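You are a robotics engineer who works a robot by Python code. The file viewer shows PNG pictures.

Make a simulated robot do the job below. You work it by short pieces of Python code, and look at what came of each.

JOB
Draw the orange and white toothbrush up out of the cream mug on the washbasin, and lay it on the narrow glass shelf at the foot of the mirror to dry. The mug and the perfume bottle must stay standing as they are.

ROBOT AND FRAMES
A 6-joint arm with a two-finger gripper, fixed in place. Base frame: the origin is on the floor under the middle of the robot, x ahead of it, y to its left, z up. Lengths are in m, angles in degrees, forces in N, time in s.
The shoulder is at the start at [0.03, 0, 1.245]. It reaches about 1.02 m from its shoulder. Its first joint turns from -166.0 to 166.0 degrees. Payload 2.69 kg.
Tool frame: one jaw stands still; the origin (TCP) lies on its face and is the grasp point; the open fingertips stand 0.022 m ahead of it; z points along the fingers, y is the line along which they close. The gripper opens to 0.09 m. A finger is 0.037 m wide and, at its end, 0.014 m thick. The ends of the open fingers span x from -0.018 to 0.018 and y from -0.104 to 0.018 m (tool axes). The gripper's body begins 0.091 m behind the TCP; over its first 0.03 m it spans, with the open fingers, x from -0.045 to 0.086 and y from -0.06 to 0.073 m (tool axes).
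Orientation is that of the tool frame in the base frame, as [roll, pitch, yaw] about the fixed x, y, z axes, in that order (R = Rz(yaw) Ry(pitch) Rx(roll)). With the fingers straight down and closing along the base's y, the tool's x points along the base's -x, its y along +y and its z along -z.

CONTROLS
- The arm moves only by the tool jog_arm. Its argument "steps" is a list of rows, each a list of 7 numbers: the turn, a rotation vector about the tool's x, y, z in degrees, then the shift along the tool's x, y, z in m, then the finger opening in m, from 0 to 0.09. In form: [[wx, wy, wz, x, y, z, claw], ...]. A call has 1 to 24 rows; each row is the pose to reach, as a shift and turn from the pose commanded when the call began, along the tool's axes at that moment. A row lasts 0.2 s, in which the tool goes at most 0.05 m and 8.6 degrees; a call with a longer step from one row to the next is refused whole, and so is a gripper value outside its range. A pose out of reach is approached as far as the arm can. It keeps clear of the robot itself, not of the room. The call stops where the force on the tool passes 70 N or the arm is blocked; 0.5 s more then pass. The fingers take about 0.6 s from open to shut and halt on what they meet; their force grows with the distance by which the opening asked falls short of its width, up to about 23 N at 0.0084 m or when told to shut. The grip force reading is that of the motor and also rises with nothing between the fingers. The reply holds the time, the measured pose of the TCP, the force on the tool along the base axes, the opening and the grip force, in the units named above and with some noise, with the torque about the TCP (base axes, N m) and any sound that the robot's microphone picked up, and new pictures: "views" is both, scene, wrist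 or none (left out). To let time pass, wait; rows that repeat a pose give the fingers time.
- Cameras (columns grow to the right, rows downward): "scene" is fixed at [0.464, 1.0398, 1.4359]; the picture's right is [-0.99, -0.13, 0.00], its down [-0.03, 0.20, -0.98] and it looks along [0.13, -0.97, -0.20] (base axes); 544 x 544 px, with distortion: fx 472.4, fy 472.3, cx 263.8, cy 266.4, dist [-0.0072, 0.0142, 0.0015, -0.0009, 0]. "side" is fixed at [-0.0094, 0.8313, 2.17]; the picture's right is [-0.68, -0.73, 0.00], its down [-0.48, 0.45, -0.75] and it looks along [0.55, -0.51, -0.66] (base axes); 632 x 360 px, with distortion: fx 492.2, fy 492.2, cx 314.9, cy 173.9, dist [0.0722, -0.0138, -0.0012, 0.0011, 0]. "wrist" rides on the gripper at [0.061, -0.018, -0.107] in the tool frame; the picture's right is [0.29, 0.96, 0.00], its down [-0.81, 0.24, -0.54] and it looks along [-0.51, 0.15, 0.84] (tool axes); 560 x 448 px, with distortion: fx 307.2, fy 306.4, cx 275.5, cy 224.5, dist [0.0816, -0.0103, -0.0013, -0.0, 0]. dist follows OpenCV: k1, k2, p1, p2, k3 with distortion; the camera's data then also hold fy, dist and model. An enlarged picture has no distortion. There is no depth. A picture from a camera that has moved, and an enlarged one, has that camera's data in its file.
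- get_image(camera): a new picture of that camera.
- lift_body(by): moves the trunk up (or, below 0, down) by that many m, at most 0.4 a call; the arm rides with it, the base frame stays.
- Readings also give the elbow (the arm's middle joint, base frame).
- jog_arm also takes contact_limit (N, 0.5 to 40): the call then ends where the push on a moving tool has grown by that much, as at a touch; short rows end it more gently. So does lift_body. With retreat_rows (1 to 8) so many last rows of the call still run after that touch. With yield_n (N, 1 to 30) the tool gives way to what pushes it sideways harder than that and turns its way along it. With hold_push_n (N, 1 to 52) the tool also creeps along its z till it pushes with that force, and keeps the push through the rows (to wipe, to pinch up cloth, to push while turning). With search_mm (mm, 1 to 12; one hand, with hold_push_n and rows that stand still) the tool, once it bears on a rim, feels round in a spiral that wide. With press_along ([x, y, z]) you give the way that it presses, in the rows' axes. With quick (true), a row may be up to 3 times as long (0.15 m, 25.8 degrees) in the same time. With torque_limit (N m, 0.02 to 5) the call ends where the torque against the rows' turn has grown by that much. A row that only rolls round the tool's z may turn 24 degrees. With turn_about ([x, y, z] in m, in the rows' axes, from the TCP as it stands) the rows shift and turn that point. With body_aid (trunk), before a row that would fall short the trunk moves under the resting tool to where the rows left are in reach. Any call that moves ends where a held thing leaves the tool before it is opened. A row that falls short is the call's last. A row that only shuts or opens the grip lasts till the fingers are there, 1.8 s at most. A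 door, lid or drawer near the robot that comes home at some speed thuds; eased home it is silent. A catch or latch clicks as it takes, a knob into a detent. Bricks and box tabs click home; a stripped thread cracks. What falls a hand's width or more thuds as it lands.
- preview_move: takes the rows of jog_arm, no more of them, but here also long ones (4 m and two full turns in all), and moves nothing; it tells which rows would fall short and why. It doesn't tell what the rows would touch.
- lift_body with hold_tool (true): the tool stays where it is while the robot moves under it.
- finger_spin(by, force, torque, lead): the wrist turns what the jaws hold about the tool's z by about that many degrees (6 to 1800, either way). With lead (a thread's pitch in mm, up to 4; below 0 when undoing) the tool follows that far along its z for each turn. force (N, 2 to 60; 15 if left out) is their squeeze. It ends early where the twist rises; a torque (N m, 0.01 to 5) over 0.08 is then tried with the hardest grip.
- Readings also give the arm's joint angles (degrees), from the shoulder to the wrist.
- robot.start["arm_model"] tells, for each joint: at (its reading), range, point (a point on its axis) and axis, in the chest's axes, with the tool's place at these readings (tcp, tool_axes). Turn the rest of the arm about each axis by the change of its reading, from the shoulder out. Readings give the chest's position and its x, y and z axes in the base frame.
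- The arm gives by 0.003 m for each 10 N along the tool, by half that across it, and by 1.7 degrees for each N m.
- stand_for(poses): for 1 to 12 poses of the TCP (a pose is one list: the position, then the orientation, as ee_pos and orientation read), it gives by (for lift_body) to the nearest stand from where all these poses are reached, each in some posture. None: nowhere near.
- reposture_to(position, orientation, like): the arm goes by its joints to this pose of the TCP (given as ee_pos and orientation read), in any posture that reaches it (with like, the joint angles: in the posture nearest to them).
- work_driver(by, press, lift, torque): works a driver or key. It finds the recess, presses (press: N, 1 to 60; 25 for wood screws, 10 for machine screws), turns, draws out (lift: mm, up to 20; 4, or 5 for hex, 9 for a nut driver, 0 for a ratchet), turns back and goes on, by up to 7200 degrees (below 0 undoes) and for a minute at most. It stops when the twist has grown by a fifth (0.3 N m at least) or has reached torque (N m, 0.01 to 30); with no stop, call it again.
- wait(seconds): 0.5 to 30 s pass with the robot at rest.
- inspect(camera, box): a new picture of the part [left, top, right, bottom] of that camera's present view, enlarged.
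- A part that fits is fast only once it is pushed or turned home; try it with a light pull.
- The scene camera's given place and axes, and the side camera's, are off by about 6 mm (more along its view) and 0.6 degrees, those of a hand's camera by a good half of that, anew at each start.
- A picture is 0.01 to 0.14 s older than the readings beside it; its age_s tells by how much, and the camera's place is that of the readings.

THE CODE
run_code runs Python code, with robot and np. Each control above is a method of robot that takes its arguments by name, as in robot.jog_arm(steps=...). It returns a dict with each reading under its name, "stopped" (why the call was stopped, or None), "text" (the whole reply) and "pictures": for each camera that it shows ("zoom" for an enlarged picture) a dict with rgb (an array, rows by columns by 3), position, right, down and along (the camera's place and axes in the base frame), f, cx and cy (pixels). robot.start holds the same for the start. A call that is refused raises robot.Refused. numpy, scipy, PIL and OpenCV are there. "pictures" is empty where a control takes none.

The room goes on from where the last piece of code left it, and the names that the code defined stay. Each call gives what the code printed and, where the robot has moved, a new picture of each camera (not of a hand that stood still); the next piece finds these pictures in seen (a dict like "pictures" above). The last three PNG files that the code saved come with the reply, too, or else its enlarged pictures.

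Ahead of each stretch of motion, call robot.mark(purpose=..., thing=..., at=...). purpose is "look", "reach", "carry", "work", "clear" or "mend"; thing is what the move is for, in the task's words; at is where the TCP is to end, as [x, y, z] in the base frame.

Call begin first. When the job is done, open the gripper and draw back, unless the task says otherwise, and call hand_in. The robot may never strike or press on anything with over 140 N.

Request:
begin()

```text
The code runs in /workdir/runs/start0.
time_s: 0.0
ee_pos: [0.2624, 0.3225, 1.5966]
orientation: [179.9, -0.1, -179.9]
contact_force: [-0.3, 0.6, 0.0]
ft_torque: [-0.03, 0.04, 0.03]
finger_gap: 0.09
grasp_force: 0.1
joint angles: [-54.1, 4.4, 0.0, 61.3, 0.0, 114.3, 54.1]
elbow: [0.0697, 0.0555, 1.6467]
trunk travel left (down, up): [-0.313, 0.227]
chest position: [0.0029, 0.001, 1.2452]
chest axes: [[1.0, 0.0, -0.0013], [0.0, 1.0, -0.0012], [0.0013, 0.0012, 1.0]]
at 0 s; pictures: scene, wrist, side
```

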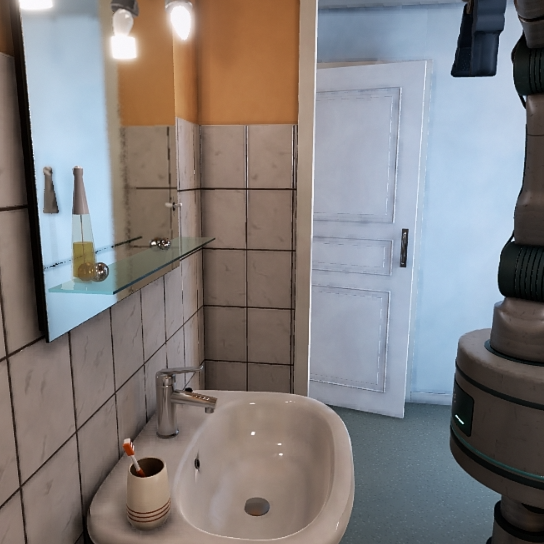

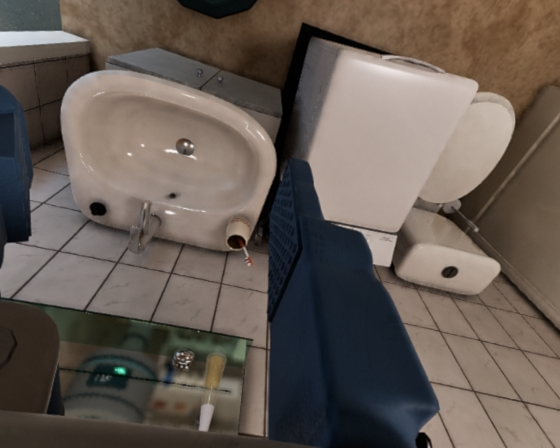

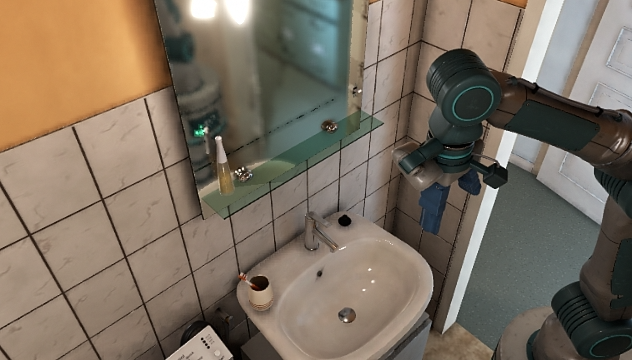

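```python
from PIL import Image
print(robot.start.keys())
print(robot.start['arm_model'])
for k,v in robot.start['pictures'].items():
    print(k,{a:b for a,b in v.items() if a!='rgb'})
Z={}
def insp(cam,box,name):
    r=robot.inspect(camera=cam,box=box)
    p=r['pictures']['zoom']; Z[name]=p
    print(name,p['rgb'].shape,{a:b for a,b in p.items() if a!='rgb'})
    Image.fromarray(p['rgb']).save(name+'.png'); return p
insp('scene',[95,425,205,535],'s_mug')
insp('side',[225,255,290,320],'d_mug')
insp('wrist',[205,210,275,280],'w_mug')
```

```text
dict_keys(['stopped', 'text', 'time_s', 'ee_pos', 'orientation', 'contact_force', 'ft_torque', 'finger_gap', 'grasp_force', 'joint angles', 'elbow', 'trunk travel left (down, up)', 'chest position', 'chest axes', 'pictures', 'arm_model'])
{'at': [-54.11, 4.37, 0.0, 61.25, 0.0, 114.35, 54.13], 'range': [[-164.0, 164.0], [-84.0, 118.0], [0.0, 0.0], [2.0, 147.0], [-164.0, 164.0], [-115.0, 115.0], [-172.0, 172.0]], 'point': [[0.0286, -0.0013, -0.1724], [0.0284, -0.0015, 0.0007], [0.0337, 0.0058, 0.122], [0.0691, 0.055, 0.4022], [0.1234, 0.1301, 0.4879], [0.2592, 0.3178, 0.5933], [0.2593, 0.3179, 0.5233]], 'axis': [[0.0013, 0.0012, -1.0], [-0.8102, 0.5862, -0.0003], [0.0, 0.0, 0.0], [-0.8102, 0.5862, -0.0003], [0.5334, 0.7374, 0.4143], [-0.8101, 0.5862, -0.0004], [0.0016, 0.0016, -1.0]], 'slides': [False, False, False, False, False, False, False], 'tcp': [0.2596, 0.3182, 0.3554], 'tool_axes': [[-1.0, 0.0004, -0.0016], [0.0004, 1.0, 0.0016], [0.0016, 0.0016, -1.0]]}
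scene {'position': array([0.464 , 1.0398, 1.4359]), 'right': array([-0.991 , -0.1342,  0.    ]), 'down': array([-0.0266,  0.1962, -0.9802]), 'along': array([ 0.1315, -0.9713, -0.198 ]), 'f': 472.4, 'cx': 263.8, 'cy': 266.4, 'fy': 472.3, 'dist': array([-0.0072,  0.0142,  0.0015, -0.0009,  0.    ]), 'model': 'radial', 'age_s': 0.037}
wrist {'position': array([0.2023, 0.3032, 1.7038]), 'right': array([-0.2874,  0.9578, -0.0014]), 'down': array([0.8089, 0.2435, 0.5351]), 'along': array([ 0.5129,  0.1526, -0.8448]), 'f': 307.2, 'cx': 275.5, 'cy': 224.5, 'fy': 306.4, 'dist': array([ 0.0816, -0.0103, -0.0013, -0.    ,  0.    ]), 'model': 'radial', 'age_s': 0.032}
side {'position': array([-0.0094,  0.8313,  2.17  ]), 'right': array([-0.6843, -0.7292,  0.    ]), 'down': array([-0.481 ,  0.4514, -0.7516]), 'along': array([ 0.5481, -0.5143, -0.6596]), 'f': 492.2, 'cx': 314.9, 'cy': 173.9, 'fy': 492.2, 'dist': array([ 0.0722, -0.0138, -0.0012,  0.0011,  0.    ]), 'model': 'radial', 'age_s': 0.05}
s_mug (544, 544, 3) {'position': array([0.464 , 1.0398, 1.4359]), 'right': array([-0.991 , -0.1342,  0.    ]), 'down': array([-0.0266,  0.1962, -0.9802]), 'along': array([ 0.1315, -0.9713, -0.198 ]), 'f': 2336.8, 'cx': 833.8, 'cy': -782.9, 'age_s': 0.037}
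d_mug (357, 632, 3) {'position': array([-0.0094,  0.8313,  2.17  ]), 'right': array([-0.6843, -0.7292,  0.    ]), 'down': array([-0.481 ,  0.4514, -0.7516]), 'along': array([ 0.5481, -0.5143, -0.6596]), 'f': 2726.2, 'cx': 632.9, 'cy': -447.9, 'age_s': 0.05}
w_mug (445, 560, 3) {'position': array([0.2023, 0.3032, 1.7038]), 'right': array([-0.2874,  0.9578, -0.0014]), 'down': array([0.8089, 0.2435, 0.5351]), 'along': array([ 0.5129,  0.1526, -0.8448]), 'f': 1953.7, 'cx': 504.6, 'cy': 92.2, 'age_s': 0.032}
at 0 s; pictures: s_mug.png, d_mug.png, w_mug.png
```

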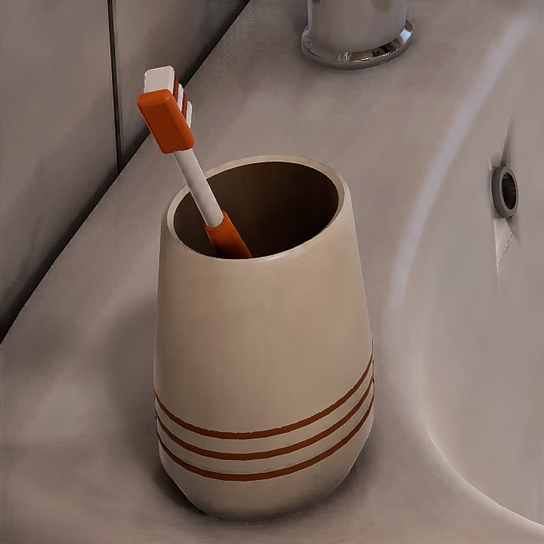

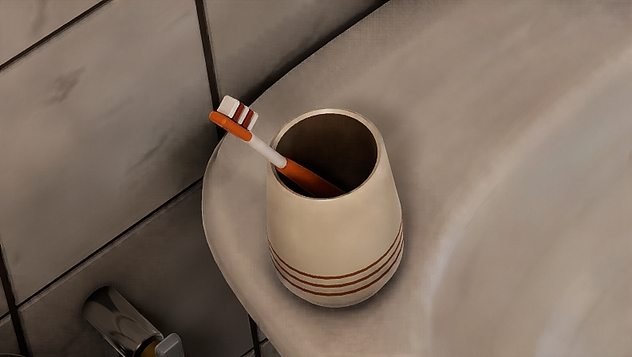

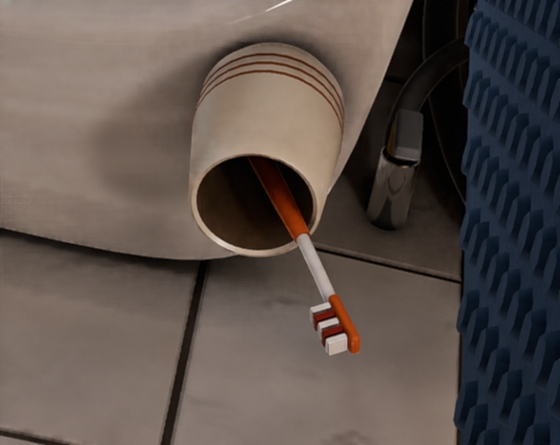

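```python
insp('scene',[30,140,230,340],'s_shelf')
insp('side',[185,90,400,225],'d_shelf')
insp('wrist',[0,260,280,448],'w_shelf')
```

```text
s_shelf (544, 544, 3) {'position': array([0.464 , 1.0398, 1.4359]), 'right': array([-0.991 , -0.1342,  0.    ]), 'down': array([-0.0266,  0.1962, -0.9802]), 'along': array([ 0.1315, -0.9713, -0.198 ]), 'f': 1283.2, 'cx': 635.4, 'cy': 344.1, 'age_s': 0.037}
d_shelf (357, 632, 3) {'position': array([-0.0094,  0.8313,  2.17  ]), 'right': array([-0.6843, -0.7292,  0.    ]), 'down': array([-0.481 ,  0.4514, -0.7516]), 'along': array([ 0.5481, -0.5143, -0.6596]), 'f': 1305.9, 'cx': 374.9, 'cy': 221.9, 'age_s': 0.05}
w_shelf (445, 560, 3) {'position': array([0.2023, 0.3032, 1.7038]), 'right': array([-0.2874,  0.9578, -0.0014]), 'down': array([0.8089, 0.2435, 0.5351]), 'along': array([ 0.5129,  0.1526, -0.8448]), 'f': 647.0, 'cx': 550.4, 'cy': -15.1, 'age_s': 0.032}
at 0 s; pictures: s_shelf.png, d_shelf.png, w_shelf.png
```

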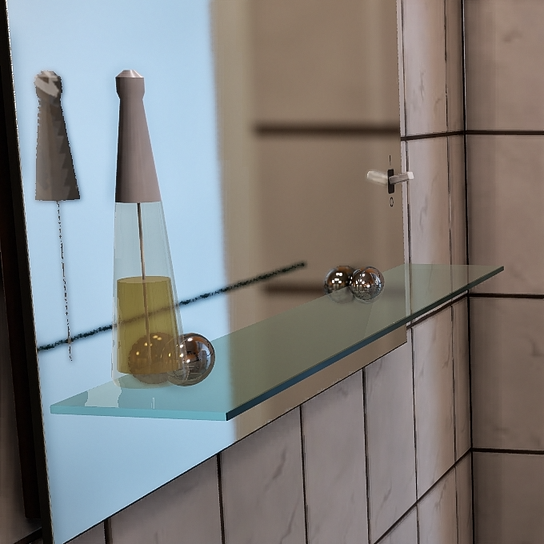

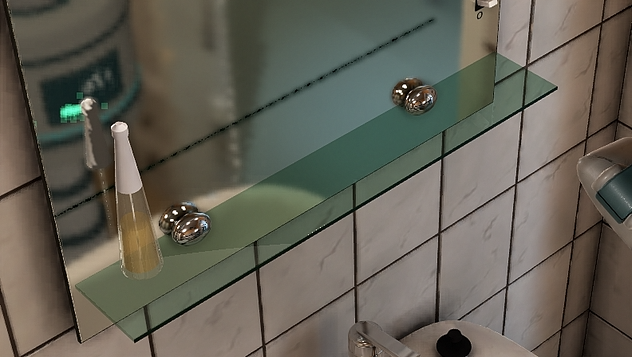

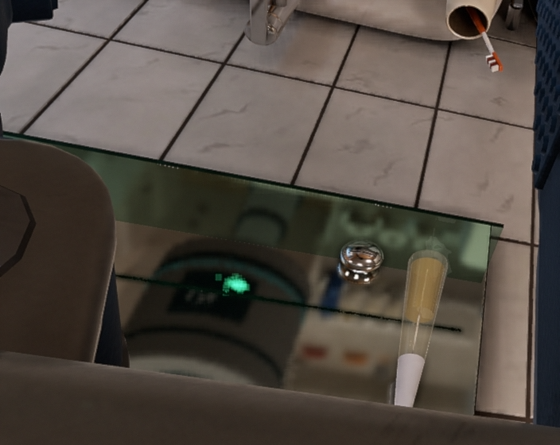

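```python
import cv2
np.set_printoptions(precision=4,suppress=True,linewidth=150)
def ray(p,uv):
    u,v=uv
    if 'dist' in p and p.get('dist') is not None:
        K=np.array([[p['f'],0,p['cx']],[0,p.get('fy',p['f']),p['cy']],[0,0,1]])
        x,y=cv2.undistortPoints(np.array([[[u,v]]],float),K,np.array(p['dist'],float))[0,0]
    else:
        x=(u-p['cx'])/p['f']; y=(v-p['cy'])/p['f']
    d=x*p['right']+y*p['down']+p['along']
    return np.array(p['position']),d/np.linalg.norm(d)
def tri(obs):
    A=np.zeros((3,3));b=np.zeros(3);rs=[]
    for p,uv in obs:
        if isinstance(p,str):p=Z[p]
        o,d=ray(p,uv);M=np.eye(3)-np.outer(d,d);A+=M;b+=M@o;rs.append((o,M))
    X=np.linalg.solve(A,b)
    return X,np.array([np.linalg.norm(M@(X-o)) for o,M in rs])
def proj(p,X):
    if isinstance(p,str):p=Z[p]
    d=np.array(X)-p['position'];z=d@p['along'];x=d@p['right']/z;y=d@p['down']/z
    if 'dist' in p:
        k1,k2,p1,p2,k3=p['dist'];r2=x*x+y*y;s=1+k1*r2+k2*r2*r2
        x,y=x*s+2*p1*x*y+p2*(r2+2*x*x),y*s+p1*(r2+2*y*y)+2*p2*x*y
    return np.array([p['cx']+p['f']*x,p['cy']+p.get('fy',p['f'])*y])
def onz(p,uv,z):
    if isinstance(p,str):p=Z[p]
    o,d=ray(p,uv);return o+d*(z-o[2])/d[2]
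F={'junc':[(215,221),(282,163),(302,237)],'neck':[(182,150),(249,138),(331,298)],'tip':[(152,97),(212,116),(355,350)],'rim':[(254,208),(325,153),(255,204)]}
for k,v in F.items():
    print(k,tri(list(zip(['s_mug','d_mug','w_mug'],v))))
    print('   s+w',tri([('s_mug',v[0]),('w_mug',v[2])]),'s+d',tri([('s_mug',v[0]),('d_mug',v[1])]))
print('FL',tri([('s_shelf',(226,414)),('d_shelf',(135,339)),('w_shelf',(503,227))]))
print('FR',tri([('s_shelf',(503,266)),('d_shelf',(557,87))]))
print('BL',tri([('s_shelf',(51,406)),('d_shelf',(76,285))]))
print('BR',tri([('s_shelf',(404,264)),('d_shelf',(499,54))]))
print('ballL',tri([('s_shelf',(190,359)),('d_shelf',(192,228)),('w_shelf',(361,257))]))
print('ballR',tri([('s_shelf',(367,283)),('d_shelf',(421,98))]))
print('perf top',tri([('s_shelf',(129,72)),('d_shelf',(119,126))]))
print('perf bottom',tri([('s_shelf',(150,385)),('d_shelf',(143,266)),('w_shelf',(428,262))]))
```

```text
junc (array([0.7665, 0.3667, 0.9503]), array([0.0032, 0.0055, 0.0033]))
   s+w (array([0.7657, 0.37  , 0.9496]), array([0.001, 0.001])) s+d (array([0.7721, 0.358 , 0.9414]), array([0.0022, 0.0022]))
neck (array([0.768 , 0.3843, 0.988 ]), array([0.0031, 0.0054, 0.0035]))
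   s+w (array([0.7676, 0.3878, 0.9875]), array([0.0011, 0.0011])) s+d (array([0.7738, 0.3752, 0.9789]), array([0.0014, 0.0014]))
tip (array([0.7716, 0.3995, 1.0165]), array([0.0036, 0.0047, 0.0026]))
   s+w (array([0.7704, 0.4021, 1.0157]), array([0.0017, 0.0017])) s+d (array([0.7759, 0.393 , 1.0101]), array([0.0029, 0.0029]))
rim (array([0.7631, 0.3413, 0.9382]), array([0.0031, 0.0058, 0.0035]))
   s+w (array([0.7623, 0.3448, 0.9375]), array([0.0008, 0.0008])) s+d (array([0.769 , 0.3319, 0.929 ]), array([0.0022, 0.0022]))
FL (array([0.7677, 0.4163, 1.2689]), array([0.0037, 0.006 , 0.0041]))
FR (array([ 0.769 , -0.2009,  1.2614]), array([0.0045, 0.0045]))
BL (array([0.8742, 0.4077, 1.2648]), array([0.0022, 0.0022]))
BR (array([ 0.8704, -0.2063,  1.259 ]), array([0.0015, 0.0015]))
ballL (array([0.8572, 0.281 , 1.269 ]), array([0.0059, 0.0061, 0.0047]))
ballR (array([ 0.8627, -0.0658,  1.2628]), array([0.0046, 0.0046]))
perf top (array([0.8483, 0.3457, 1.4445]), array([0.0025, 0.0025]))
perf bottom (array([0.8458, 0.352 , 1.2686]), array([0.0054, 0.0063, 0.0048]))
at 0 s; pictures: none, as the robot has not moved
```

```python
insp('side',[370,110,530,245],'d_grip')
insp('scene',[425,0,525,100],'s_grip')
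insp('scene',[110,425,170,485],'s_brush')
from scipy.spatial.transform import Rotation as Rot
def Rof(o): return Rot.from_euler('xyz',o,degrees=True).as_matrix()
P0=np.array(robot.start['ee_pos']);R0=Rof(robot.start['orientation'])
for nm,t in dict(tcp=[0,0,0],tip=[0,0,.022],tipo=[0,.014,.022],mv=[0,-.09,.022],cam=[.061,-.018,-.107],b=[0,0,-.091]).items():
    X=P0+R0@np.array(t);print(nm,X,proj('d_grip',X),proj('s_grip',X),proj(robot.start['pictures']['wrist'],X))
```

```text
d_grip (357, 632, 3) {'position': array([-0.0094,  0.8313,  2.17  ]), 'right': array([-0.6843, -0.7292,  0.    ]), 'down': array([-0.481 ,  0.4514, -0.7516]), 'along': array([ 0.5481, -0.5143, -0.6596]), 'f': 1306.7, 'cx': -38.6, 'cy': 169.1, 'age_s': 0.05}
s_grip (544, 544, 3) {'position': array([0.464 , 1.0398, 1.4359]), 'right': array([-0.991 , -0.1342,  0.    ]), 'down': array([-0.0266,  0.1962, -0.9802]), 'along': array([ 0.1315, -0.9713, -0.198 ]), 'f': 2557.8, 'cx': -875.5, 'cy': 1448.1, 'age_s': 0.037}
s_brush (544, 544, 3) {'position': array([0.464 , 1.0398, 1.4359]), 'right': array([-0.991 , -0.1342,  0.    ]), 'down': array([-0.0266,  0.1962, -0.9802]), 'along': array([ 0.1315, -0.9713, -0.198 ]), 'f': 4286.8, 'cx': 1393.6, 'cy': -1436.9, 'age_s': 0.037}
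tcp [0.2624 0.3225 1.5966] [267.8801 285.9767] [310.6655 274.5852] [278.868  214.5213]
tip [0.2624 0.3225 1.5746] [262.3569 310.8257] [302.8354 368.3171] [278.6027 190.4839]
tipo [0.2623 0.3365 1.5746] [248.361  322.4746] [320.7802 356.0365] [307.0286 198.1635]
mv [0.2625 0.2325 1.5744] [346.6442 240.6724] [203.4449 436.3353] [ 66.0862 131.4075]
cam [0.2016 0.3042 1.7037] [412.9864 189.9152] [ 588.0352 -183.03  ] [1314500.5331 -421048.8345]
b [0.2626 0.3223 1.6876] [293.0555 172.7132] [ 344.2103 -126.9672] [282.6254 530.4672]
at 0 s; pictures: d_grip.png, s_grip.png, s_brush.png
```

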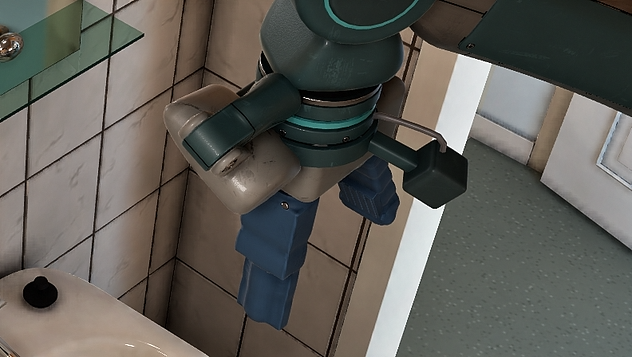

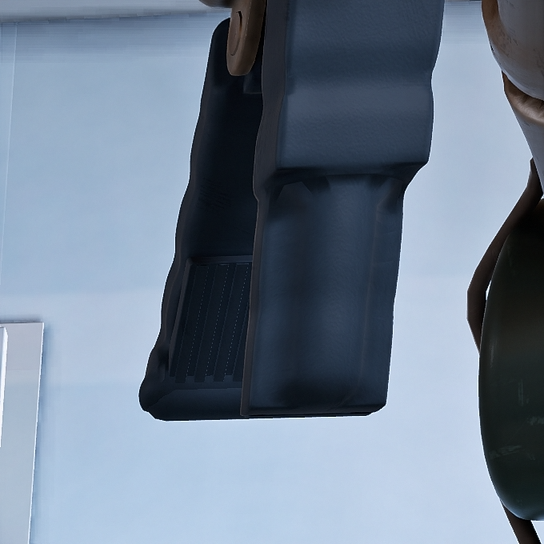

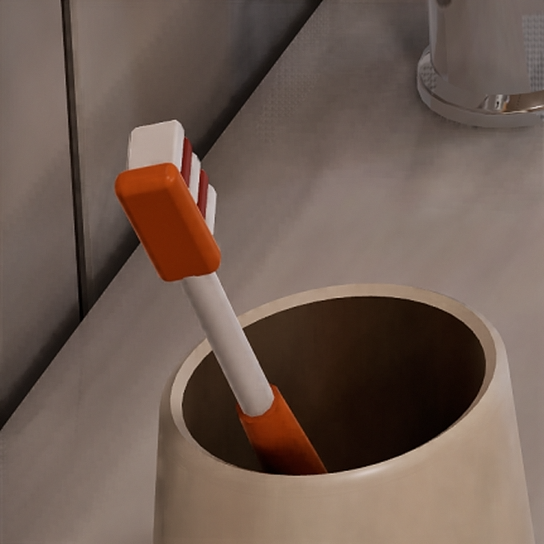

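```python
def mark_img(p,pts,name,gain=1.0):
    if isinstance(p,str):p=Z[p]
    im=np.ascontiguousarray((255*(p['rgb']/255.)**(1/gain)).astype(np.uint8))
    for X in pts:
        u=proj(p,X)
        if np.all(np.abs(u)<3000): cv2.circle(im,(int(round(u[0])),int(round(u[1]))),2,(0,255,0),-1)
    Image.fromarray(im).save(name+'.png')
insp('wrist',[220,140,400,330],'w_fix')
pts=[P0+R0@np.array([x,y,z]) for x in(-.018,.018) for y in (0,.014) for z in (.022,0)]
mark_img('w_fix',pts,'w_fix',1.8)
insp('wrist',[236,246,260,270],'w_head')
insp('side',[232,266,256,290],'d_head')
```

```text
w_fix (445, 560, 3) {'position': array([0.2023, 0.3032, 1.7038]), 'right': array([-0.2874,  0.9578, -0.0014]), 'down': array([0.8089, 0.2435, 0.5351]), 'along': array([ 0.5129,  0.1526, -0.8448]), 'f': 724.5, 'cx': 200.3, 'cy': 198.0, 'age_s': 0.032}
w_head (445, 560, 3) {'position': array([0.2023, 0.3032, 1.7038]), 'right': array([-0.2874,  0.9578, -0.0014]), 'down': array([0.8089, 0.2435, 0.5351]), 'along': array([ 0.5129,  0.1526, -0.8448]), 'f': 5007.1, 'cx': 727.3, 'cy': -324.0, 'age_s': 0.032}
d_head (357, 632, 3) {'position': array([-0.0094,  0.8313,  2.17  ]), 'right': array([-0.6843, -0.7292,  0.    ]), 'down': array([-0.481 ,  0.4514, -0.7516]), 'along': array([ 0.5481, -0.5143, -0.6596]), 'f': 7371.2, 'cx': 1374.7, 'cy': -1375.3, 'age_s': 0.05}
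at 0 s; pictures: w_fix.png, w_head.png, d_head.png
```

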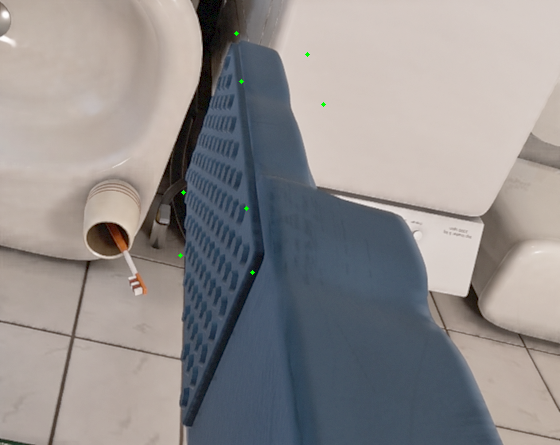

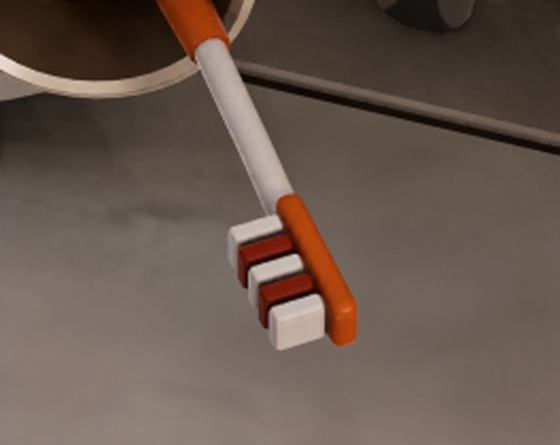

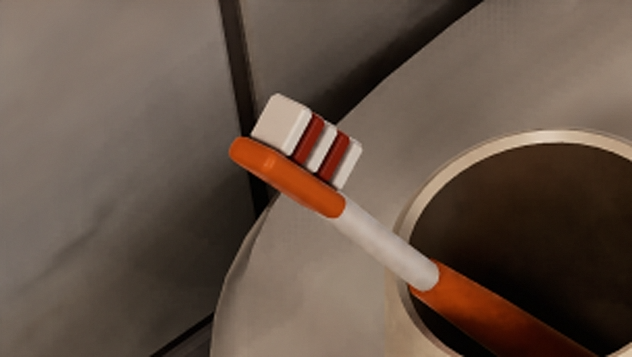

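```python
def nrm(v): v=np.array(v,float);return v/np.linalg.norm(v)
def linedir(obs):
    N=[]
    for p,a,b in obs:
        if isinstance(p,str):p=Z[p]
        N.append(nrm(np.cross(ray(p,a)[1],ray(p,b)[1])))
    u,s,vt=np.linalg.svd(np.array(N));return vt[-1],s
print('bristle',linedir([('w_head',(324,333),(277,349)),('d_head',(251,135),(274,95))]))
print('width',linedir([('w_head',(355,305),(356,338)),('d_head',(275,94),(309,110)),('s_brush',(130,129),(177,120))]))
print('axis',linedir([('w_head',(210,45),(283,205)),('d_head',(425,276),(335,208)),('s_brush',(257,402),(198,278))]))
AM=robot.start['arm_model'];CH=np.array(robot.start['chest position']);CA=np.array(robot.start['chest axes']).T
def fk(q,dz=0,allp=False):
    Rm=np.eye(3);t=np.zeros(3);pts=[]
    for i in range(7):
        p=np.array(AM['point'][i]);ax=np.array(AM['axis'][i])
        pts.append(Rm@p+t)
        if np.linalg.norm(ax)<.5: continue
        Ri=Rot.from_rotvec(nrm(ax)*np.radians(q[i]-AM['at'][i])).as_matrix()
        t=t+Rm@(p-Ri@p);Rm=Rm@Ri
    c=CH+[0,0,dz]
    P=c+CA@(Rm@np.array(AM['tcp'])+t);R=CA@Rm@np.array(AM['tool_axes']).T
    if allp:return P,R,[c+CA@p for p in pts]
    return P,R
print(fk(robot.start['joint angles'],allp=True))
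from scipy.optimize import least_squares
IDX=[0,1,3,4,5,6]
def ik(P,R,q0,dz=0):
    def full(x):
        q=np.zeros(7);q[IDX]=x;return q
    def f(x):
        p,r=fk(full(x),dz);return np.r_[p-P,0.3*Rot.from_matrix(r@R.T).as_rotvec()]
    s=least_squares(f,np.array(q0)[IDX]);return full(s.x),np.linalg.norm(s.fun)
# other things
S0=robot.start['pictures']
print('tap top',tri([(S0['scene'],(165,372)),(S0['side'],(310,215)),(S0['wrist'],(135,248))]))
print('tap lever',tri([(S0['scene'],(203,368)),(S0['side'],(327,223))]))
print('spout',tri([(S0['scene'],(212,402)),(S0['side'],(335,247)),(S0['wrist'],(147,203))]))
# housing estimate
for uv in [(165,110),(215,85),(245,212),(290,170),(185,145),(210,168)]:
    print(uv,[R0.T@(onz('d_grip',uv,P0[2]+h)-P0) for h in (.11,.14,.17)])
```

```text
bristle (array([ 0.1452, -0.8104,  0.5676]), array([1.3991, 0.2065]))
width (array([-0.9591, -0.2508,  0.1315]), array([1.6001, 0.6628, 0.0174]))
axis (array([-0.0578, -0.4206, -0.9054]), array([1.4587, 0.9339, 0.0059]))
(array([0.2632, 0.3199, 1.5994]), array([[-1.    ,  0.0001, -0.    ],
       [ 0.    ,  1.    , -0.    ],
       [ 0.    , -0.    , -1.    ]]), [array([ 0.0313, -0.0005,  1.0728]), array([ 0.0313, -0.0005,  1.2459]), array([0.0368, 0.007 , 1.3671]), array([0.0727, 0.0566, 1.6472]), array([0.1272, 0.1319, 1.7326]), array([0.2632, 0.3199, 1.8373]), array([0.2632, 0.3198, 1.7673])])
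tap top (array([0.826 , 0.07  , 0.9903]), array([0.0051, 0.0053, 0.0026]))
tap lever (array([0.7445, 0.0623, 1.0041]), array([0.0111, 0.0111]))
spout (array([0.7147, 0.0676, 0.9216]), array([0.0027, 0.0074, 0.0052]))
(165, 110) [array([-0.0712,  0.0286, -0.1101]), array([-0.049 ,  0.0598, -0.14  ]), array([-0.0268,  0.091 , -0.1699])]
(215, 85) [array([-0.0663, -0.0104, -0.1101]), array([-0.0444,  0.0233, -0.14  ]), array([-0.0225,  0.0571, -0.1699])]
(245, 212) [array([ 0.012 ,  0.0636, -0.1099]), array([ 0.0288,  0.0925, -0.1398]), array([ 0.0456,  0.1214, -0.1697])]
(290, 170) [array([ 0.0082,  0.0195, -0.11  ]), array([ 0.0253,  0.0512, -0.1399]), array([ 0.0424,  0.083 , -0.1698])]
(185, 145) [array([-0.0438,  0.0443, -0.11  ]), array([-0.0233,  0.0745, -0.1399]), array([-0.0029,  0.1046, -0.1698])]
(210, 168) [array([-0.0223,  0.0495, -0.11  ]), array([-0.0032,  0.0793, -0.1399]), array([ 0.0158,  0.1091, -0.1698])]
at 0 s; pictures: none, as the robot has not moved
```

```python
from scipy.spatial.transform import Slerp
a=nrm([0.058,0.425,0.903]); n=np.array([0.25,-0.88,0.40]); n=nrm(n-(n@a)*a); w=np.cross(a,n)
C=np.array([0.7667,0.379,0.9686])
def frame(x,z): x=nrm(x);z=nrm(z-(z@x)*x);return np.column_stack([x,np.cross(z,x),z])
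thg=np.radians(28);Rg=frame(-a,np.sin(thg)*w-np.cos(thg)*n)
thp=np.radians(23);Rp=frame([0,-1,0],np.array([np.sin(thp),0,-np.cos(thp)]))
Pg=C+Rg@np.array([0,.0035,-.016]); Ppre=C+Rg@np.array([0,.016,-.075])
print(Rg,Pg,Ppre)
q0=robot.start['joint angles']
def boxd(p,lo,hi): return np.linalg.norm(np.maximum(0,np.maximum(np.array(lo)-p,p-np.array(hi))),axis=-1)
OB=dict(shelf=([.762,-.21,1.255],[.9,.42,1.272]),tap=([.735,.04,.83],[.86,.105,1.015]),wall=([.872,-1,0],[1,1,3]),basin=([.42,-.25,.6],[.9,.42,.845]),mug=([.725,.305,.83],[.80,.382,.9385]),perf=([.82,.33,1.26],[.87,.375,1.45]))
import itertools
def boxpts(lo,hi): return np.array(list(itertools.product(*[np.linspace(l,h,4) for l,h in zip(lo,hi)])))
HB=np.vstack([boxpts([-.05,-.075,-.16],[.09,.073,-.091]),boxpts([-.055,0,-.19],[.045,.105,-.115])])
def clear(q,dz=0):
    P,R,pts=fk(q,dz,True);out={}
    hb=P+HB@R.T;fa=np.linspace(pts[3],pts[5],12)
    for k,(lo,hi) in OB.items():
        out[k]=round(float(min(boxd(hb,lo,hi).min(),boxd(fa,lo,hi).min()-.08)),3)
    return out
def bez(pts,s):
    pts=[np.array(p,float) for p in pts]
    while len(pts)>1: pts=[(1-s)*p+s*q for p,q in zip(pts[:-1],pts[1:])]
    return pts[0]
def prof(N,ra=.25,rb=.3):
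    t=(np.arange(N)+.5)/N;v=np.minimum(1,np.minimum(t/ra,(1-t)/rb));v=np.sin(v*np.pi/2);return np.cumsum(v)/v.sum()
def path(pts,Ra,Rb,N,r0=0,r1=1):
    ss=np.linspace(0,1,400);c=np.array([bez(pts,s) for s in ss]);L=np.r_[0,np.cumsum(np.linalg.norm(np.diff(c,axis=0),axis=1))]
    sl=Slerp([0,1],Rot.from_matrix([Ra,Rb]));out=[]
    for u in prof(N):
        out.append((bez(pts,np.interp(u*L[-1],L,ss)),sl(np.clip((u-r0)/(r1-r0),0,1)).as_matrix()))
    return out
def rows(poses,Pa,Ra,claw):
    claw=np.broadcast_to(claw,len(poses))
    return [[*map(float,Rot.from_matrix(Ra.T@R).as_rotvec(degrees=True)),*map(float,Ra.T@(P-Pa)),float(c)] for (P,R),c in zip(poses,claw)]
def check(poses,q,Pa,Ra,dz=0):
    for P,R in poses:
        q,e=ik(P,R,q,dz)
        print(P,np.round(q[IDX]),'e%.3f d%.3f r%.1f'%(e,np.linalg.norm(P-Pa),np.degrees(Rot.from_matrix(Ra.T@R).magnitude())),list(clear(q,dz).values()));Pa,Ra=P,R
    return q
p1=path([P0,[.48,.33,1.36],[.56,.29,1.06],Ppre],R0,Rg,23)
print(list(OB));qpre=check(p1+[(Pg,Rg)],np.array(q0),P0,R0)
print(ik(np.array([.81,.15,1.29]),Rp,[-10,40,0,50,0,60,-80]))
print(robot.preview_move(steps=rows(p1,P0,R0,.04))['text'])
```

```text
[[-0.058  -0.9708  0.2327]
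 [-0.4251  0.2349  0.8741]
 [-0.9033 -0.0482 -0.4264]] [0.7596 0.3658 0.9753] [0.7337 0.3172 0.9998]
['shelf', 'tap', 'wall', 'basin', 'mug', 'perf']
[0.2662 0.3226 1.5924] [-54.   4.  63.  -0. 112.  53.] e0.000 d0.006 r0.7 [0.606, 0.801, 0.527, 0.795, 0.85, 0.556]
[0.2774 0.3229 1.58  ] [-53.   3.  66.  -0. 109.  51.] e0.000 d0.017 r2.1 [0.59, 0.785, 0.521, 0.797, 0.835, 0.543]
[0.2946 0.3233 1.56  ] [-51.   2.  71.  -1. 103.  47.] e0.000 d0.026 r3.4 [0.563, 0.759, 0.511, 0.8, 0.809, 0.521]
[0.3162 0.3235 1.5336] [-49.   1.  77.  -1.  95.  42.] e0.000 d0.034 r4.3 [0.529, 0.726, 0.499, 0.78, 0.776, 0.492]
[0.3403 0.3233 1.5024] [-47.  -1.  84.  -1.  86.  36.] e0.000 d0.039 r5.0 [0.49, 0.687, 0.481, 0.742, 0.737, 0.46]
[0.3649 0.3227 1.4687] [-44.  -1.  90.  -0.  76.  29.] e0.000 d0.042 r5.3 [0.45, 0.646, 0.456, 0.696, 0.695, 0.427]
[0.3886 0.3218 1.4343] [-41.  -1.  96.   1.  67.  22.] e0.000 d0.042 r5.3 [0.409, 0.605, 0.433, 0.649, 0.654, 0.397]
[0.4116 0.3205 1.3994] [-39.  -1. 102.   4.  57.  14.] e0.000 d0.042 r5.3 [0.37, 0.564, 0.409, 0.601, 0.613, 0.369]
[0.434  0.3191 1.3642] [-36.   1. 107.   8.  48.   5.] e0.000 d0.042 r5.3 [0.331, 0.523, 0.387, 0.554, 0.571, 0.346]
[0.4559 0.3174 1.3286] [-33.   3. 111.  14.  39.  -7.] e0.000 d0.042 r5.3 [0.293, 0.478, 0.365, 0.509, 0.53, 0.325]
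[0.4776 0.3156 1.2929] [-30.   6. 114.  25.  31. -23.] e0.000 d0.042 r5.3 [0.257, 0.43, 0.343, 0.464, 0.486, 0.305]
[0.4992 0.3137 1.2572] [-27.  10. 116.  41.  26. -44.] e0.000 d0.042 r5.3 [0.223, 0.38, 0.321, 0.421, 0.44, 0.284]
[0.521  0.3119 1.2215] [-24.  15. 117.  61.  24. -71.] e0.000 d0.042 r5.3 [0.192, 0.329, 0.299, 0.377, 0.393, 0.264]
[0.5433 0.3103 1.1862] [-21.  21. 117.  80.  26. -96.] e0.000 d0.042 r5.3 [0.166, 0.277, 0.276, 0.335, 0.347, 0.244]
[0.5665 0.3089 1.1515] [ -19.   27.  116.   92.   30. -115.] e0.000 d0.042 r5.3 [0.143, 0.227, 0.253, 0.293, 0.3, 0.224]
[0.591  0.3079 1.1176] [ -17.   34.  112.   99.   35. -127.] e0.000 d0.042 r5.3 [0.128, 0.178, 0.228, 0.253, 0.255, 0.209]
[0.6173 0.3076 1.0853] [ -15.   41.  107.  101.   40. -135.] e0.000 d0.042 r5.3 [0.119, 0.132, 0.201, 0.216, 0.213, 0.199]
[0.6447 0.3082 1.0567] [ -13.   48.  101.  100.   45. -139.] e0.000 d0.040 r5.1 [0.112, 0.092, 0.174, 0.182, 0.178, 0.194]
[0.6718 0.3099 1.0335] [ -11.   54.   94.   98.   49. -141.] e0.000 d0.036 r4.5 [0.107, 0.056, 0.146, 0.155, 0.153, 0.193]
[0.6966 0.3122 1.017 ] [ -11.   60.   86.   96.   51. -141.] e0.000 d0.030 r3.8 [0.1, 0.023, 0.121, 0.135, 0.131, 0.194]
[0.7165 0.3147 1.0067] [ -10.   64.   80.   94.   54. -140.] e0.000 d0.023 r2.9 [0.093, 0.013, 0.101, 0.12, 0.118, 0.195]
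[0.7293 0.3165 1.0014] [ -10.   66.   75.   92.   55. -139.] e0.000 d0.014 r1.8 [0.089, 0.016, 0.088, 0.111, 0.11, 0.196]
[0.7337 0.3172 0.9998] [ -10.   67.   74.   92.   55. -139.] e0.000 d0.005 r0.6 [0.088, 0.016, 0.084, 0.109, 0.107, 0.197]
[0.7596 0.3658 0.9753] [ -13.   74.   61.   91.   53. -132.] e0.000 d0.060 r0.0 [0.093, 0.007, 0.058, 0.084, 0.049, 0.196]
(array([-12.3747,  47.5904,   0.    ,  45.5724,  -5.3271,  64.4133, -76.2746]), np.float64(8.458135171649817e-08))
every row is in reach
at 0 s; pictures: scene, wrist, side
```

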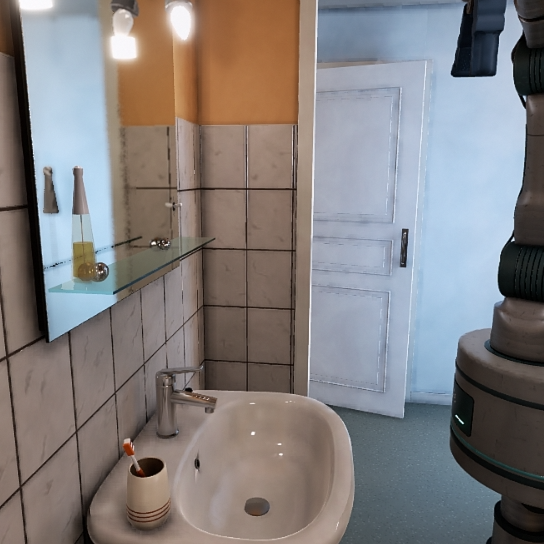

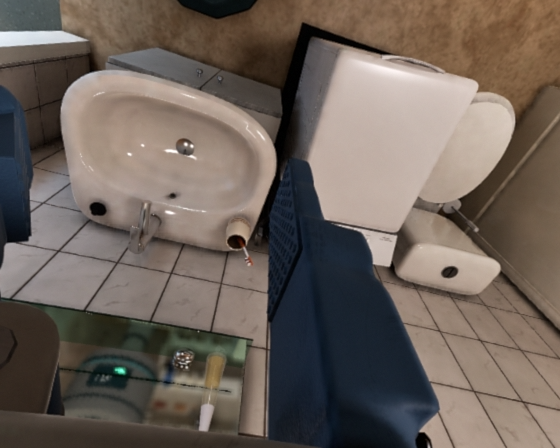

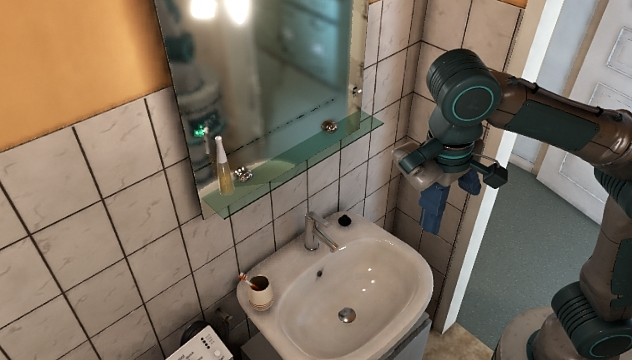

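```python
thg=np.radians(40);Rg=frame(-a,np.sin(thg)*w-np.cos(thg)*n)
Pg=C+Rg@np.array([0,.0035,-.016]); Ppre=C+Rg@np.array([-.003,.016,-.072])
qpre,_=ik(Ppre,Rg,qpre)
p1=path([P0,[.46,.33,1.36],[.60,.29,1.07],Ppre],R0,Rg,23)
# orientation from joint-space blend: keeps the wrist away from its singularity
p1=[(P,fk(np.array(q0)+u*(qpre-np.array(q0)))[1]) for (P,_),u in zip(p1,prof(23))]
p1[-1]=(Ppre,Rg)
print(list(OB));check(p1+[(Pg,Rg)],np.array(q0),P0,R0)
print(robot.preview_move(steps=rows(p1,P0,R0,.04))['text'])
```

```text
['shelf', 'tap', 'wall', 'basin', 'mug', 'perf']
[0.266  0.3226 1.5923] [-54.   4.  62.   1. 113.  52.] e0.000 d0.006 r1.6 [0.604, 0.799, 0.523, 0.794, 0.848, 0.554]
[0.2764 0.323  1.5796] [-51.   5.  64.   3. 112.  46.] e0.000 d0.016 r5.2 [0.578, 0.776, 0.504, 0.792, 0.826, 0.533]
[0.2927 0.3233 1.5594] [-47.   5.  67.   7. 109.  36.] e0.000 d0.026 r8.0 [0.539, 0.74, 0.474, 0.789, 0.788, 0.496]
[0.3134 0.3235 1.5329] [-43.   7.  71.  12. 106.  24.] e0.000 d0.034 r10.0 [0.489, 0.694, 0.436, 0.759, 0.74, 0.45]
[0.3368 0.3233 1.502 ] [-38.   9.  74.  17. 103.  10.] e0.000 d0.039 r11.1 [0.434, 0.643, 0.393, 0.716, 0.686, 0.401]
[0.3611 0.3227 1.4689] [-33.  11.  77.  23. 101.  -4.] e0.000 d0.041 r11.2 [0.379, 0.593, 0.349, 0.671, 0.631, 0.354]
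[0.385  0.3219 1.4354] [-29.  14.  80.  28.  98. -18.] e0.000 d0.041 r10.7 [0.328, 0.545, 0.309, 0.628, 0.579, 0.307]
[0.4086 0.3208 1.4016] [-25.  18.  82.  34.  96. -31.] e0.000 d0.041 r10.2 [0.282, 0.498, 0.274, 0.579, 0.531, 0.268]
[0.4318 0.3195 1.3677] [-22.  22.  85.  39.  94. -44.] e0.000 d0.041 r9.7 [0.24, 0.441, 0.243, 0.523, 0.486, 0.232]
[0.4548 0.3181 1.3336] [-19.  26.  87.  44.  91. -56.] e0.000 d0.041 r9.3 [0.198, 0.382, 0.218, 0.468, 0.441, 0.209]
[0.4777 0.3166 1.2994] [-16.  30.  88.  50.  89. -68.] e0.000 d0.041 r9.0 [0.156, 0.327, 0.198, 0.415, 0.391, 0.203]
[0.5006 0.3151 1.2652] [-14.  34.  90.  56.  86. -80.] e0.000 d0.041 r8.7 [0.112, 0.274, 0.185, 0.366, 0.34, 0.193]
[0.5236 0.3137 1.2311] [-12.  38.  91.  61.  84. -91.] e0.000 d0.041 r8.4 [0.08, 0.224, 0.177, 0.321, 0.291, 0.185]
[0.5467 0.3126 1.1971] [ -10.   42.   92.   68.   81. -102.] e0.000 d0.041 r8.3 [0.064, 0.178, 0.174, 0.28, 0.248, 0.176]
[0.5703 0.3118 1.1633] [  -9.   46.   93.   74.   77. -112.] e0.000 d0.041 r8.2 [0.065, 0.139, 0.174, 0.242, 0.21, 0.174]
[0.5944 0.3116 1.13  ] [  -8.   49.   94.   81.   74. -122.] e0.000 d0.041 r8.1 [0.076, 0.106, 0.177, 0.209, 0.178, 0.178]
[0.6194 0.3122 1.0975] [  -8.   53.   94.   89.   70. -132.] e0.000 d0.041 r8.0 [0.094, 0.079, 0.171, 0.18, 0.154, 0.187]
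[0.6443 0.3138 1.0674] [  -9.   56.   93.   96.   65. -140.] e0.000 d0.039 r7.7 [0.112, 0.061, 0.16, 0.157, 0.138, 0.195]
[0.6681 0.3166 1.0417] [ -10.   58.   92.  103.   61. -147.] e0.000 d0.035 r6.9 [0.124, 0.05, 0.149, 0.139, 0.13, 0.201]
[0.6895 0.3204 1.0218] [ -11.   60.   90.  108.   56. -152.] e0.000 d0.029 r5.8 [0.13, 0.041, 0.138, 0.122, 0.12, 0.203]
[0.7065 0.3244 1.0083] [ -12.   62.   89.  112.   53. -156.] e0.000 d0.022 r4.4 [0.131, 0.035, 0.128, 0.109, 0.111, 0.203]
[0.7177 0.3276 1.0008] [ -13.   62.   87.  114.   50. -157.] e0.000 d0.014 r2.7 [0.13, 0.033, 0.122, 0.101, 0.105, 0.201]
[0.7215 0.3288 0.9984] [ -13.   63.   87.  114.   49. -158.] e0.000 d0.005 r0.9 [0.13, 0.032, 0.119, 0.099, 0.102, 0.2]
[0.7567 0.3675 0.9746] [ -16.   70.   74.  112.   45. -152.] e0.000 d0.057 r0.0 [0.122, 0.041, 0.084, 0.075, 0.048, 0.199]
every row is in reach
at 0 s; pictures: scene, wrist, side
```

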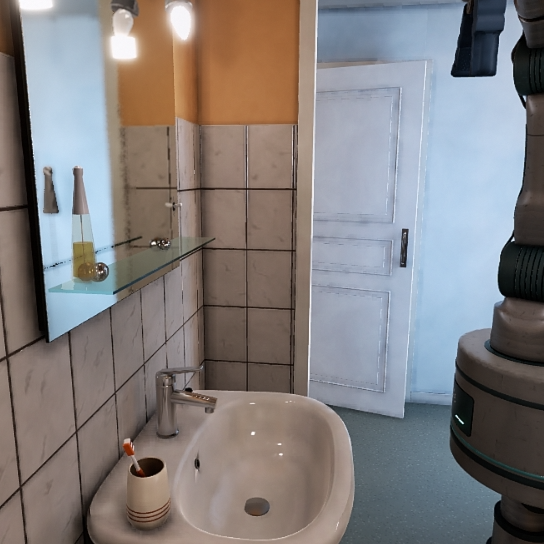

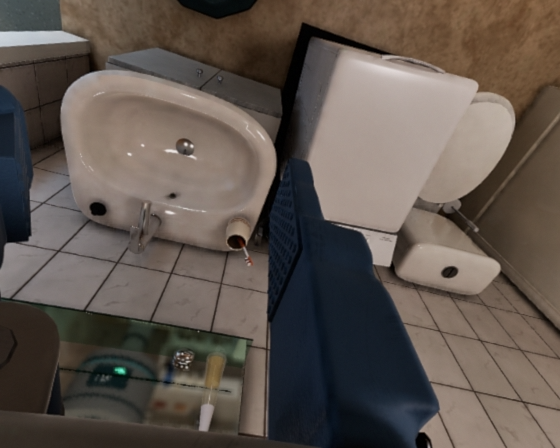

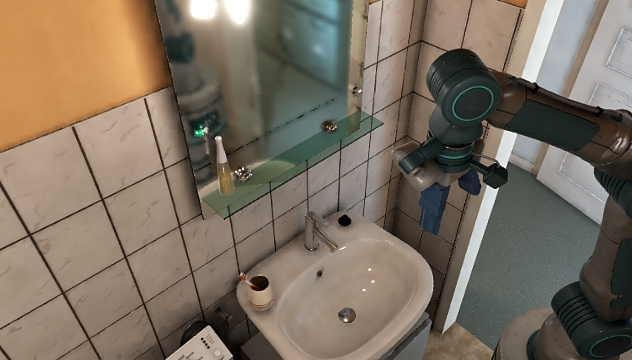

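```python
pa=path([P0,[.46,.33,1.36],[.60,.29,1.07],Ppre],R0,Rg,24,)
p1=[(P,Slerp([0,1],Rot.from_matrix([R,fk(np.array(q0)+u*(qpre-np.array(q0)))[1]]))(0.5).as_matrix()) for (P,R),u in zip(pa,prof(24))]
p1[-1]=(Ppre,Rg)
check(p1,np.array(q0),P0,R0)
insp('scene',[145,355,230,440],'s_tap');insp('side',[295,205,345,255],'d_tap');insp('wrist',[115,192,180,257],'w_tap')
```

```text
[0.2657 0.3226 1.5926] [-54.   4.  63.   0. 113.  53.] e0.000 d0.005 r0.9 [0.606, 0.801, 0.526, 0.794, 0.85, 0.556]
[0.2753 0.3229 1.581 ] [-52.   4.  65.   1. 110.  49.] e0.000 d0.015 r2.9 [0.587, 0.783, 0.515, 0.795, 0.833, 0.541]
[0.2904 0.3233 1.5623] [-50.   4.  69.   3. 106.  43.] e0.000 d0.024 r4.5 [0.557, 0.755, 0.497, 0.795, 0.804, 0.515]
[0.3097 0.3235 1.5377] [-47.   3.  73.   5. 101.  34.] e0.000 d0.031 r5.8 [0.519, 0.719, 0.475, 0.777, 0.767, 0.48]
[0.3318 0.3234 1.5087] [-43.   3.  78.   8.  95.  25.] e0.000 d0.036 r6.7 [0.475, 0.677, 0.449, 0.743, 0.724, 0.441]
[0.355  0.3229 1.4772] [-39.   3.  83.  11.  89.  14.] e0.000 d0.039 r7.1 [0.429, 0.633, 0.423, 0.706, 0.679, 0.403]
[0.3781 0.3222 1.4452] [-35.   4.  88.  16.  82.   3.] e0.000 d0.039 r7.1 [0.384, 0.59, 0.397, 0.664, 0.635, 0.368]
[0.4007 0.3212 1.4129] [-32.   5.  92.  21.  76.  -8.] e0.000 d0.039 r7.0 [0.342, 0.548, 0.374, 0.616, 0.592, 0.337]
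[0.4231 0.32   1.3805] [-28.   7.  96.  26.  70. -20.] e0.000 d0.039 r7.0 [0.301, 0.507, 0.351, 0.569, 0.55, 0.312]
[0.4452 0.3187 1.3478] [-25.   9. 100.  33.  64. -33.] e0.000 d0.039 r6.9 [0.263, 0.461, 0.329, 0.521, 0.51, 0.291]
[0.4672 0.3172 1.3151] [-22.  12. 103.  41.  59. -47.] e0.000 d0.039 r6.8 [0.228, 0.412, 0.309, 0.475, 0.47, 0.271]
[0.4892 0.3158 1.2823] [-19.  16. 106.  50.  55. -61.] e0.000 d0.039 r6.7 [0.196, 0.36, 0.292, 0.428, 0.427, 0.253]
[0.5111 0.3145 1.2496] [-17.  20. 108.  59.  52. -76.] e0.000 d0.039 r6.5 [0.169, 0.31, 0.273, 0.384, 0.382, 0.237]
[0.5332 0.3132 1.2169] [-15.  24. 109.  69.  50. -92.] e0.000 d0.039 r6.2 [0.146, 0.264, 0.256, 0.342, 0.336, 0.222]
[0.5555 0.3123 1.1844] [ -14.   29.  110.   79.   50. -106.] e0.000 d0.039 r5.9 [0.129, 0.221, 0.239, 0.301, 0.293, 0.209]
[0.5783 0.3117 1.1522] [ -13.   35.  109.   88.   50. -119.] e0.000 d0.039 r5.6 [0.117, 0.181, 0.223, 0.264, 0.253, 0.2]
[0.6016 0.3117 1.1204] [ -12.   40.  107.   96.   51. -131.] e0.000 d0.039 r5.3 [0.113, 0.145, 0.207, 0.229, 0.217, 0.196]
[0.6256 0.3125 1.0897] [ -12.   46.  105.  102.   52. -140.] e0.000 d0.039 r4.9 [0.115, 0.114, 0.19, 0.198, 0.186, 0.196]
[0.6494 0.3143 1.0617] [ -12.   50.  101.  107.   52. -147.] e0.000 d0.037 r4.3 [0.12, 0.088, 0.174, 0.172, 0.161, 0.197]
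[0.6719 0.3172 1.038 ] [ -12.   55.   97.  111.   52. -152.] e0.000 d0.033 r3.6 [0.127, 0.067, 0.158, 0.147, 0.144, 0.199]
[0.6919 0.3209 1.0198] [ -13.   58.   93.  113.   51. -155.] e0.000 d0.027 r2.9 [0.133, 0.051, 0.143, 0.125, 0.125, 0.201]
[0.7077 0.3248 1.0074] [ -13.   61.   90.  114.   50. -157.] e0.000 d0.020 r2.1 [0.132, 0.039, 0.13, 0.11, 0.112, 0.201]
[0.718  0.3277 1.0006] [ -13.   62.   87.  114.   49. -158.] e0.000 d0.013 r1.3 [0.13, 0.034, 0.122, 0.102, 0.105, 0.201]
[0.7215 0.3288 0.9984] [ -13.   63.   87.  114.   49. -158.] e0.000 d0.004 r0.4 [0.13, 0.032, 0.119, 0.099, 0.102, 0.2]
s_tap (544, 544, 3) {'position': array([0.464 , 1.0398, 1.4359]), 'right': array([-0.991 , -0.1342,  0.    ]), 'down': array([-0.0266,  0.1962, -0.9802]), 'along': array([ 0.1315, -0.9713, -0.198 ]), 'f': 3021.8, 'cx': 759.3, 'cy': -565.9, 'age_s': 0.037}
d_tap (357, 632, 3) {'position': array([-0.0094,  0.8313,  2.17  ]), 'right': array([-0.6843, -0.7292,  0.    ]), 'down': array([-0.481 ,  0.4514, -0.7516]), 'along': array([ 0.5481, -0.5143, -0.6596]), 'f': 3525.9, 'cx': 279.3, 'cy': -223.0, 'age_s': 0.05}
w_tap (445, 560, 3) {'position': array([0.2023, 0.3032, 1.7038]), 'right': array([-0.2874,  0.9578, -0.0014]), 'down': array([0.8089, 0.2435, 0.5351]), 'along': array([ 0.5129,  0.1526, -0.8448]), 'f': 2119.1, 'cx': 1148.7, 'cy': 222.4, 'age_s': 0.032}
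at 0 s; pictures: s_tap.png, d_tap.png, w_tap.png
```

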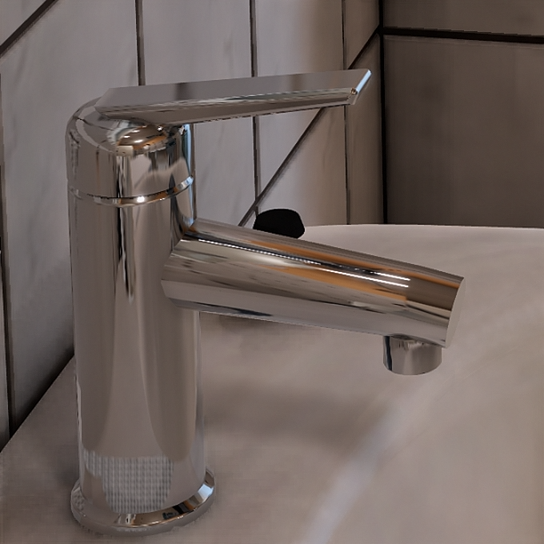

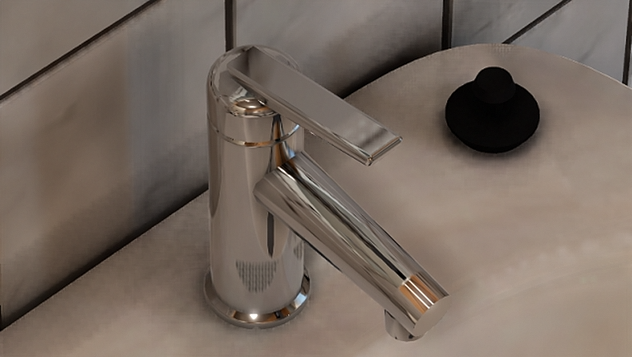

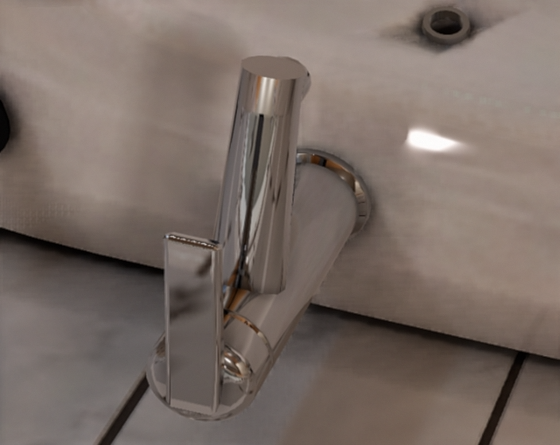

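```python
L=tri([('s_tap',(353,91)),('d_tap',(369,160)),('w_tap',(220,246))]);print('lever corner',L)
print(tri([('s_tap',(369,70)),('d_tap',(400,138)),('w_tap',(166,235))]))
dmin=min(np.linalg.norm(np.linspace(*[fk(qpre,0,True)[2][i] for i in(3,5)],20)-L[0],axis=1));print(dmin)
assert dmin>.12
CMD=[P0.copy(),R0.copy()]
def go(poses,claw,**k):
    global last
    r=robot.jog_arm(steps=rows(poses,CMD[0],CMD[1],claw),**k);last=r
    print(r['text'])
    if r['stopped']: CMD[:]=[np.array(r['ee_pos']),Rof(r['orientation'])]
    else: CMD[:]=[poses[-1][0].copy(),poses[-1][1].copy()]
    print('err',np.array(r['ee_pos'])-poses[-1][0],Rot.from_matrix(Rof(r['orientation'])@poses[-1][1].T).as_rotvec(degrees=True))
    return r
robot.mark(purpose='reach',thing='toothbrush',at=Pg.tolist())
r=go(p1,np.interp(np.arange(24),[6,17],[.09,.032]))
```

```text
lever corner (array([0.7391, 0.0792, 1.0065]), array([0.0045, 0.0062, 0.0045]))
(array([0.7395, 0.059 , 1.0059]), array([0.0051, 0.0058, 0.0045]))
0.1598166057505555
time_s: 6.1
ee_pos: [0.7229, 0.3249, 1.0004]
orientation: [-161.3, 64.6, -97.8]
contact_force: [0.3, -1.1, 0.0]
ft_torque: [-0.02, -0.02, 0.0]
finger_gap: 0.0317
grasp_force: 0.1
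joint angles: [-12.8, 61.6, 0.0, 87.9, 114.4, 49.2, -158.4]
elbow: [0.3976, 0.0816, 1.4015]
joints allow a turn about the tool's z of: [330.0, -10.0]
trunk travel left (down, up): [-0.313, 0.227]
chest position: [0.0047, 0.0012, 1.2434]
chest axes: [[1.0, 0.0, -0.0039], [0.0, 1.0, -0.0009], [0.0039, 0.0009, 1.0]]
err [ 0.0014 -0.0039  0.002 ] [-0.006  -0.1062 -0.252 ]
at 6 s; pictures: scene, wrist, side
```

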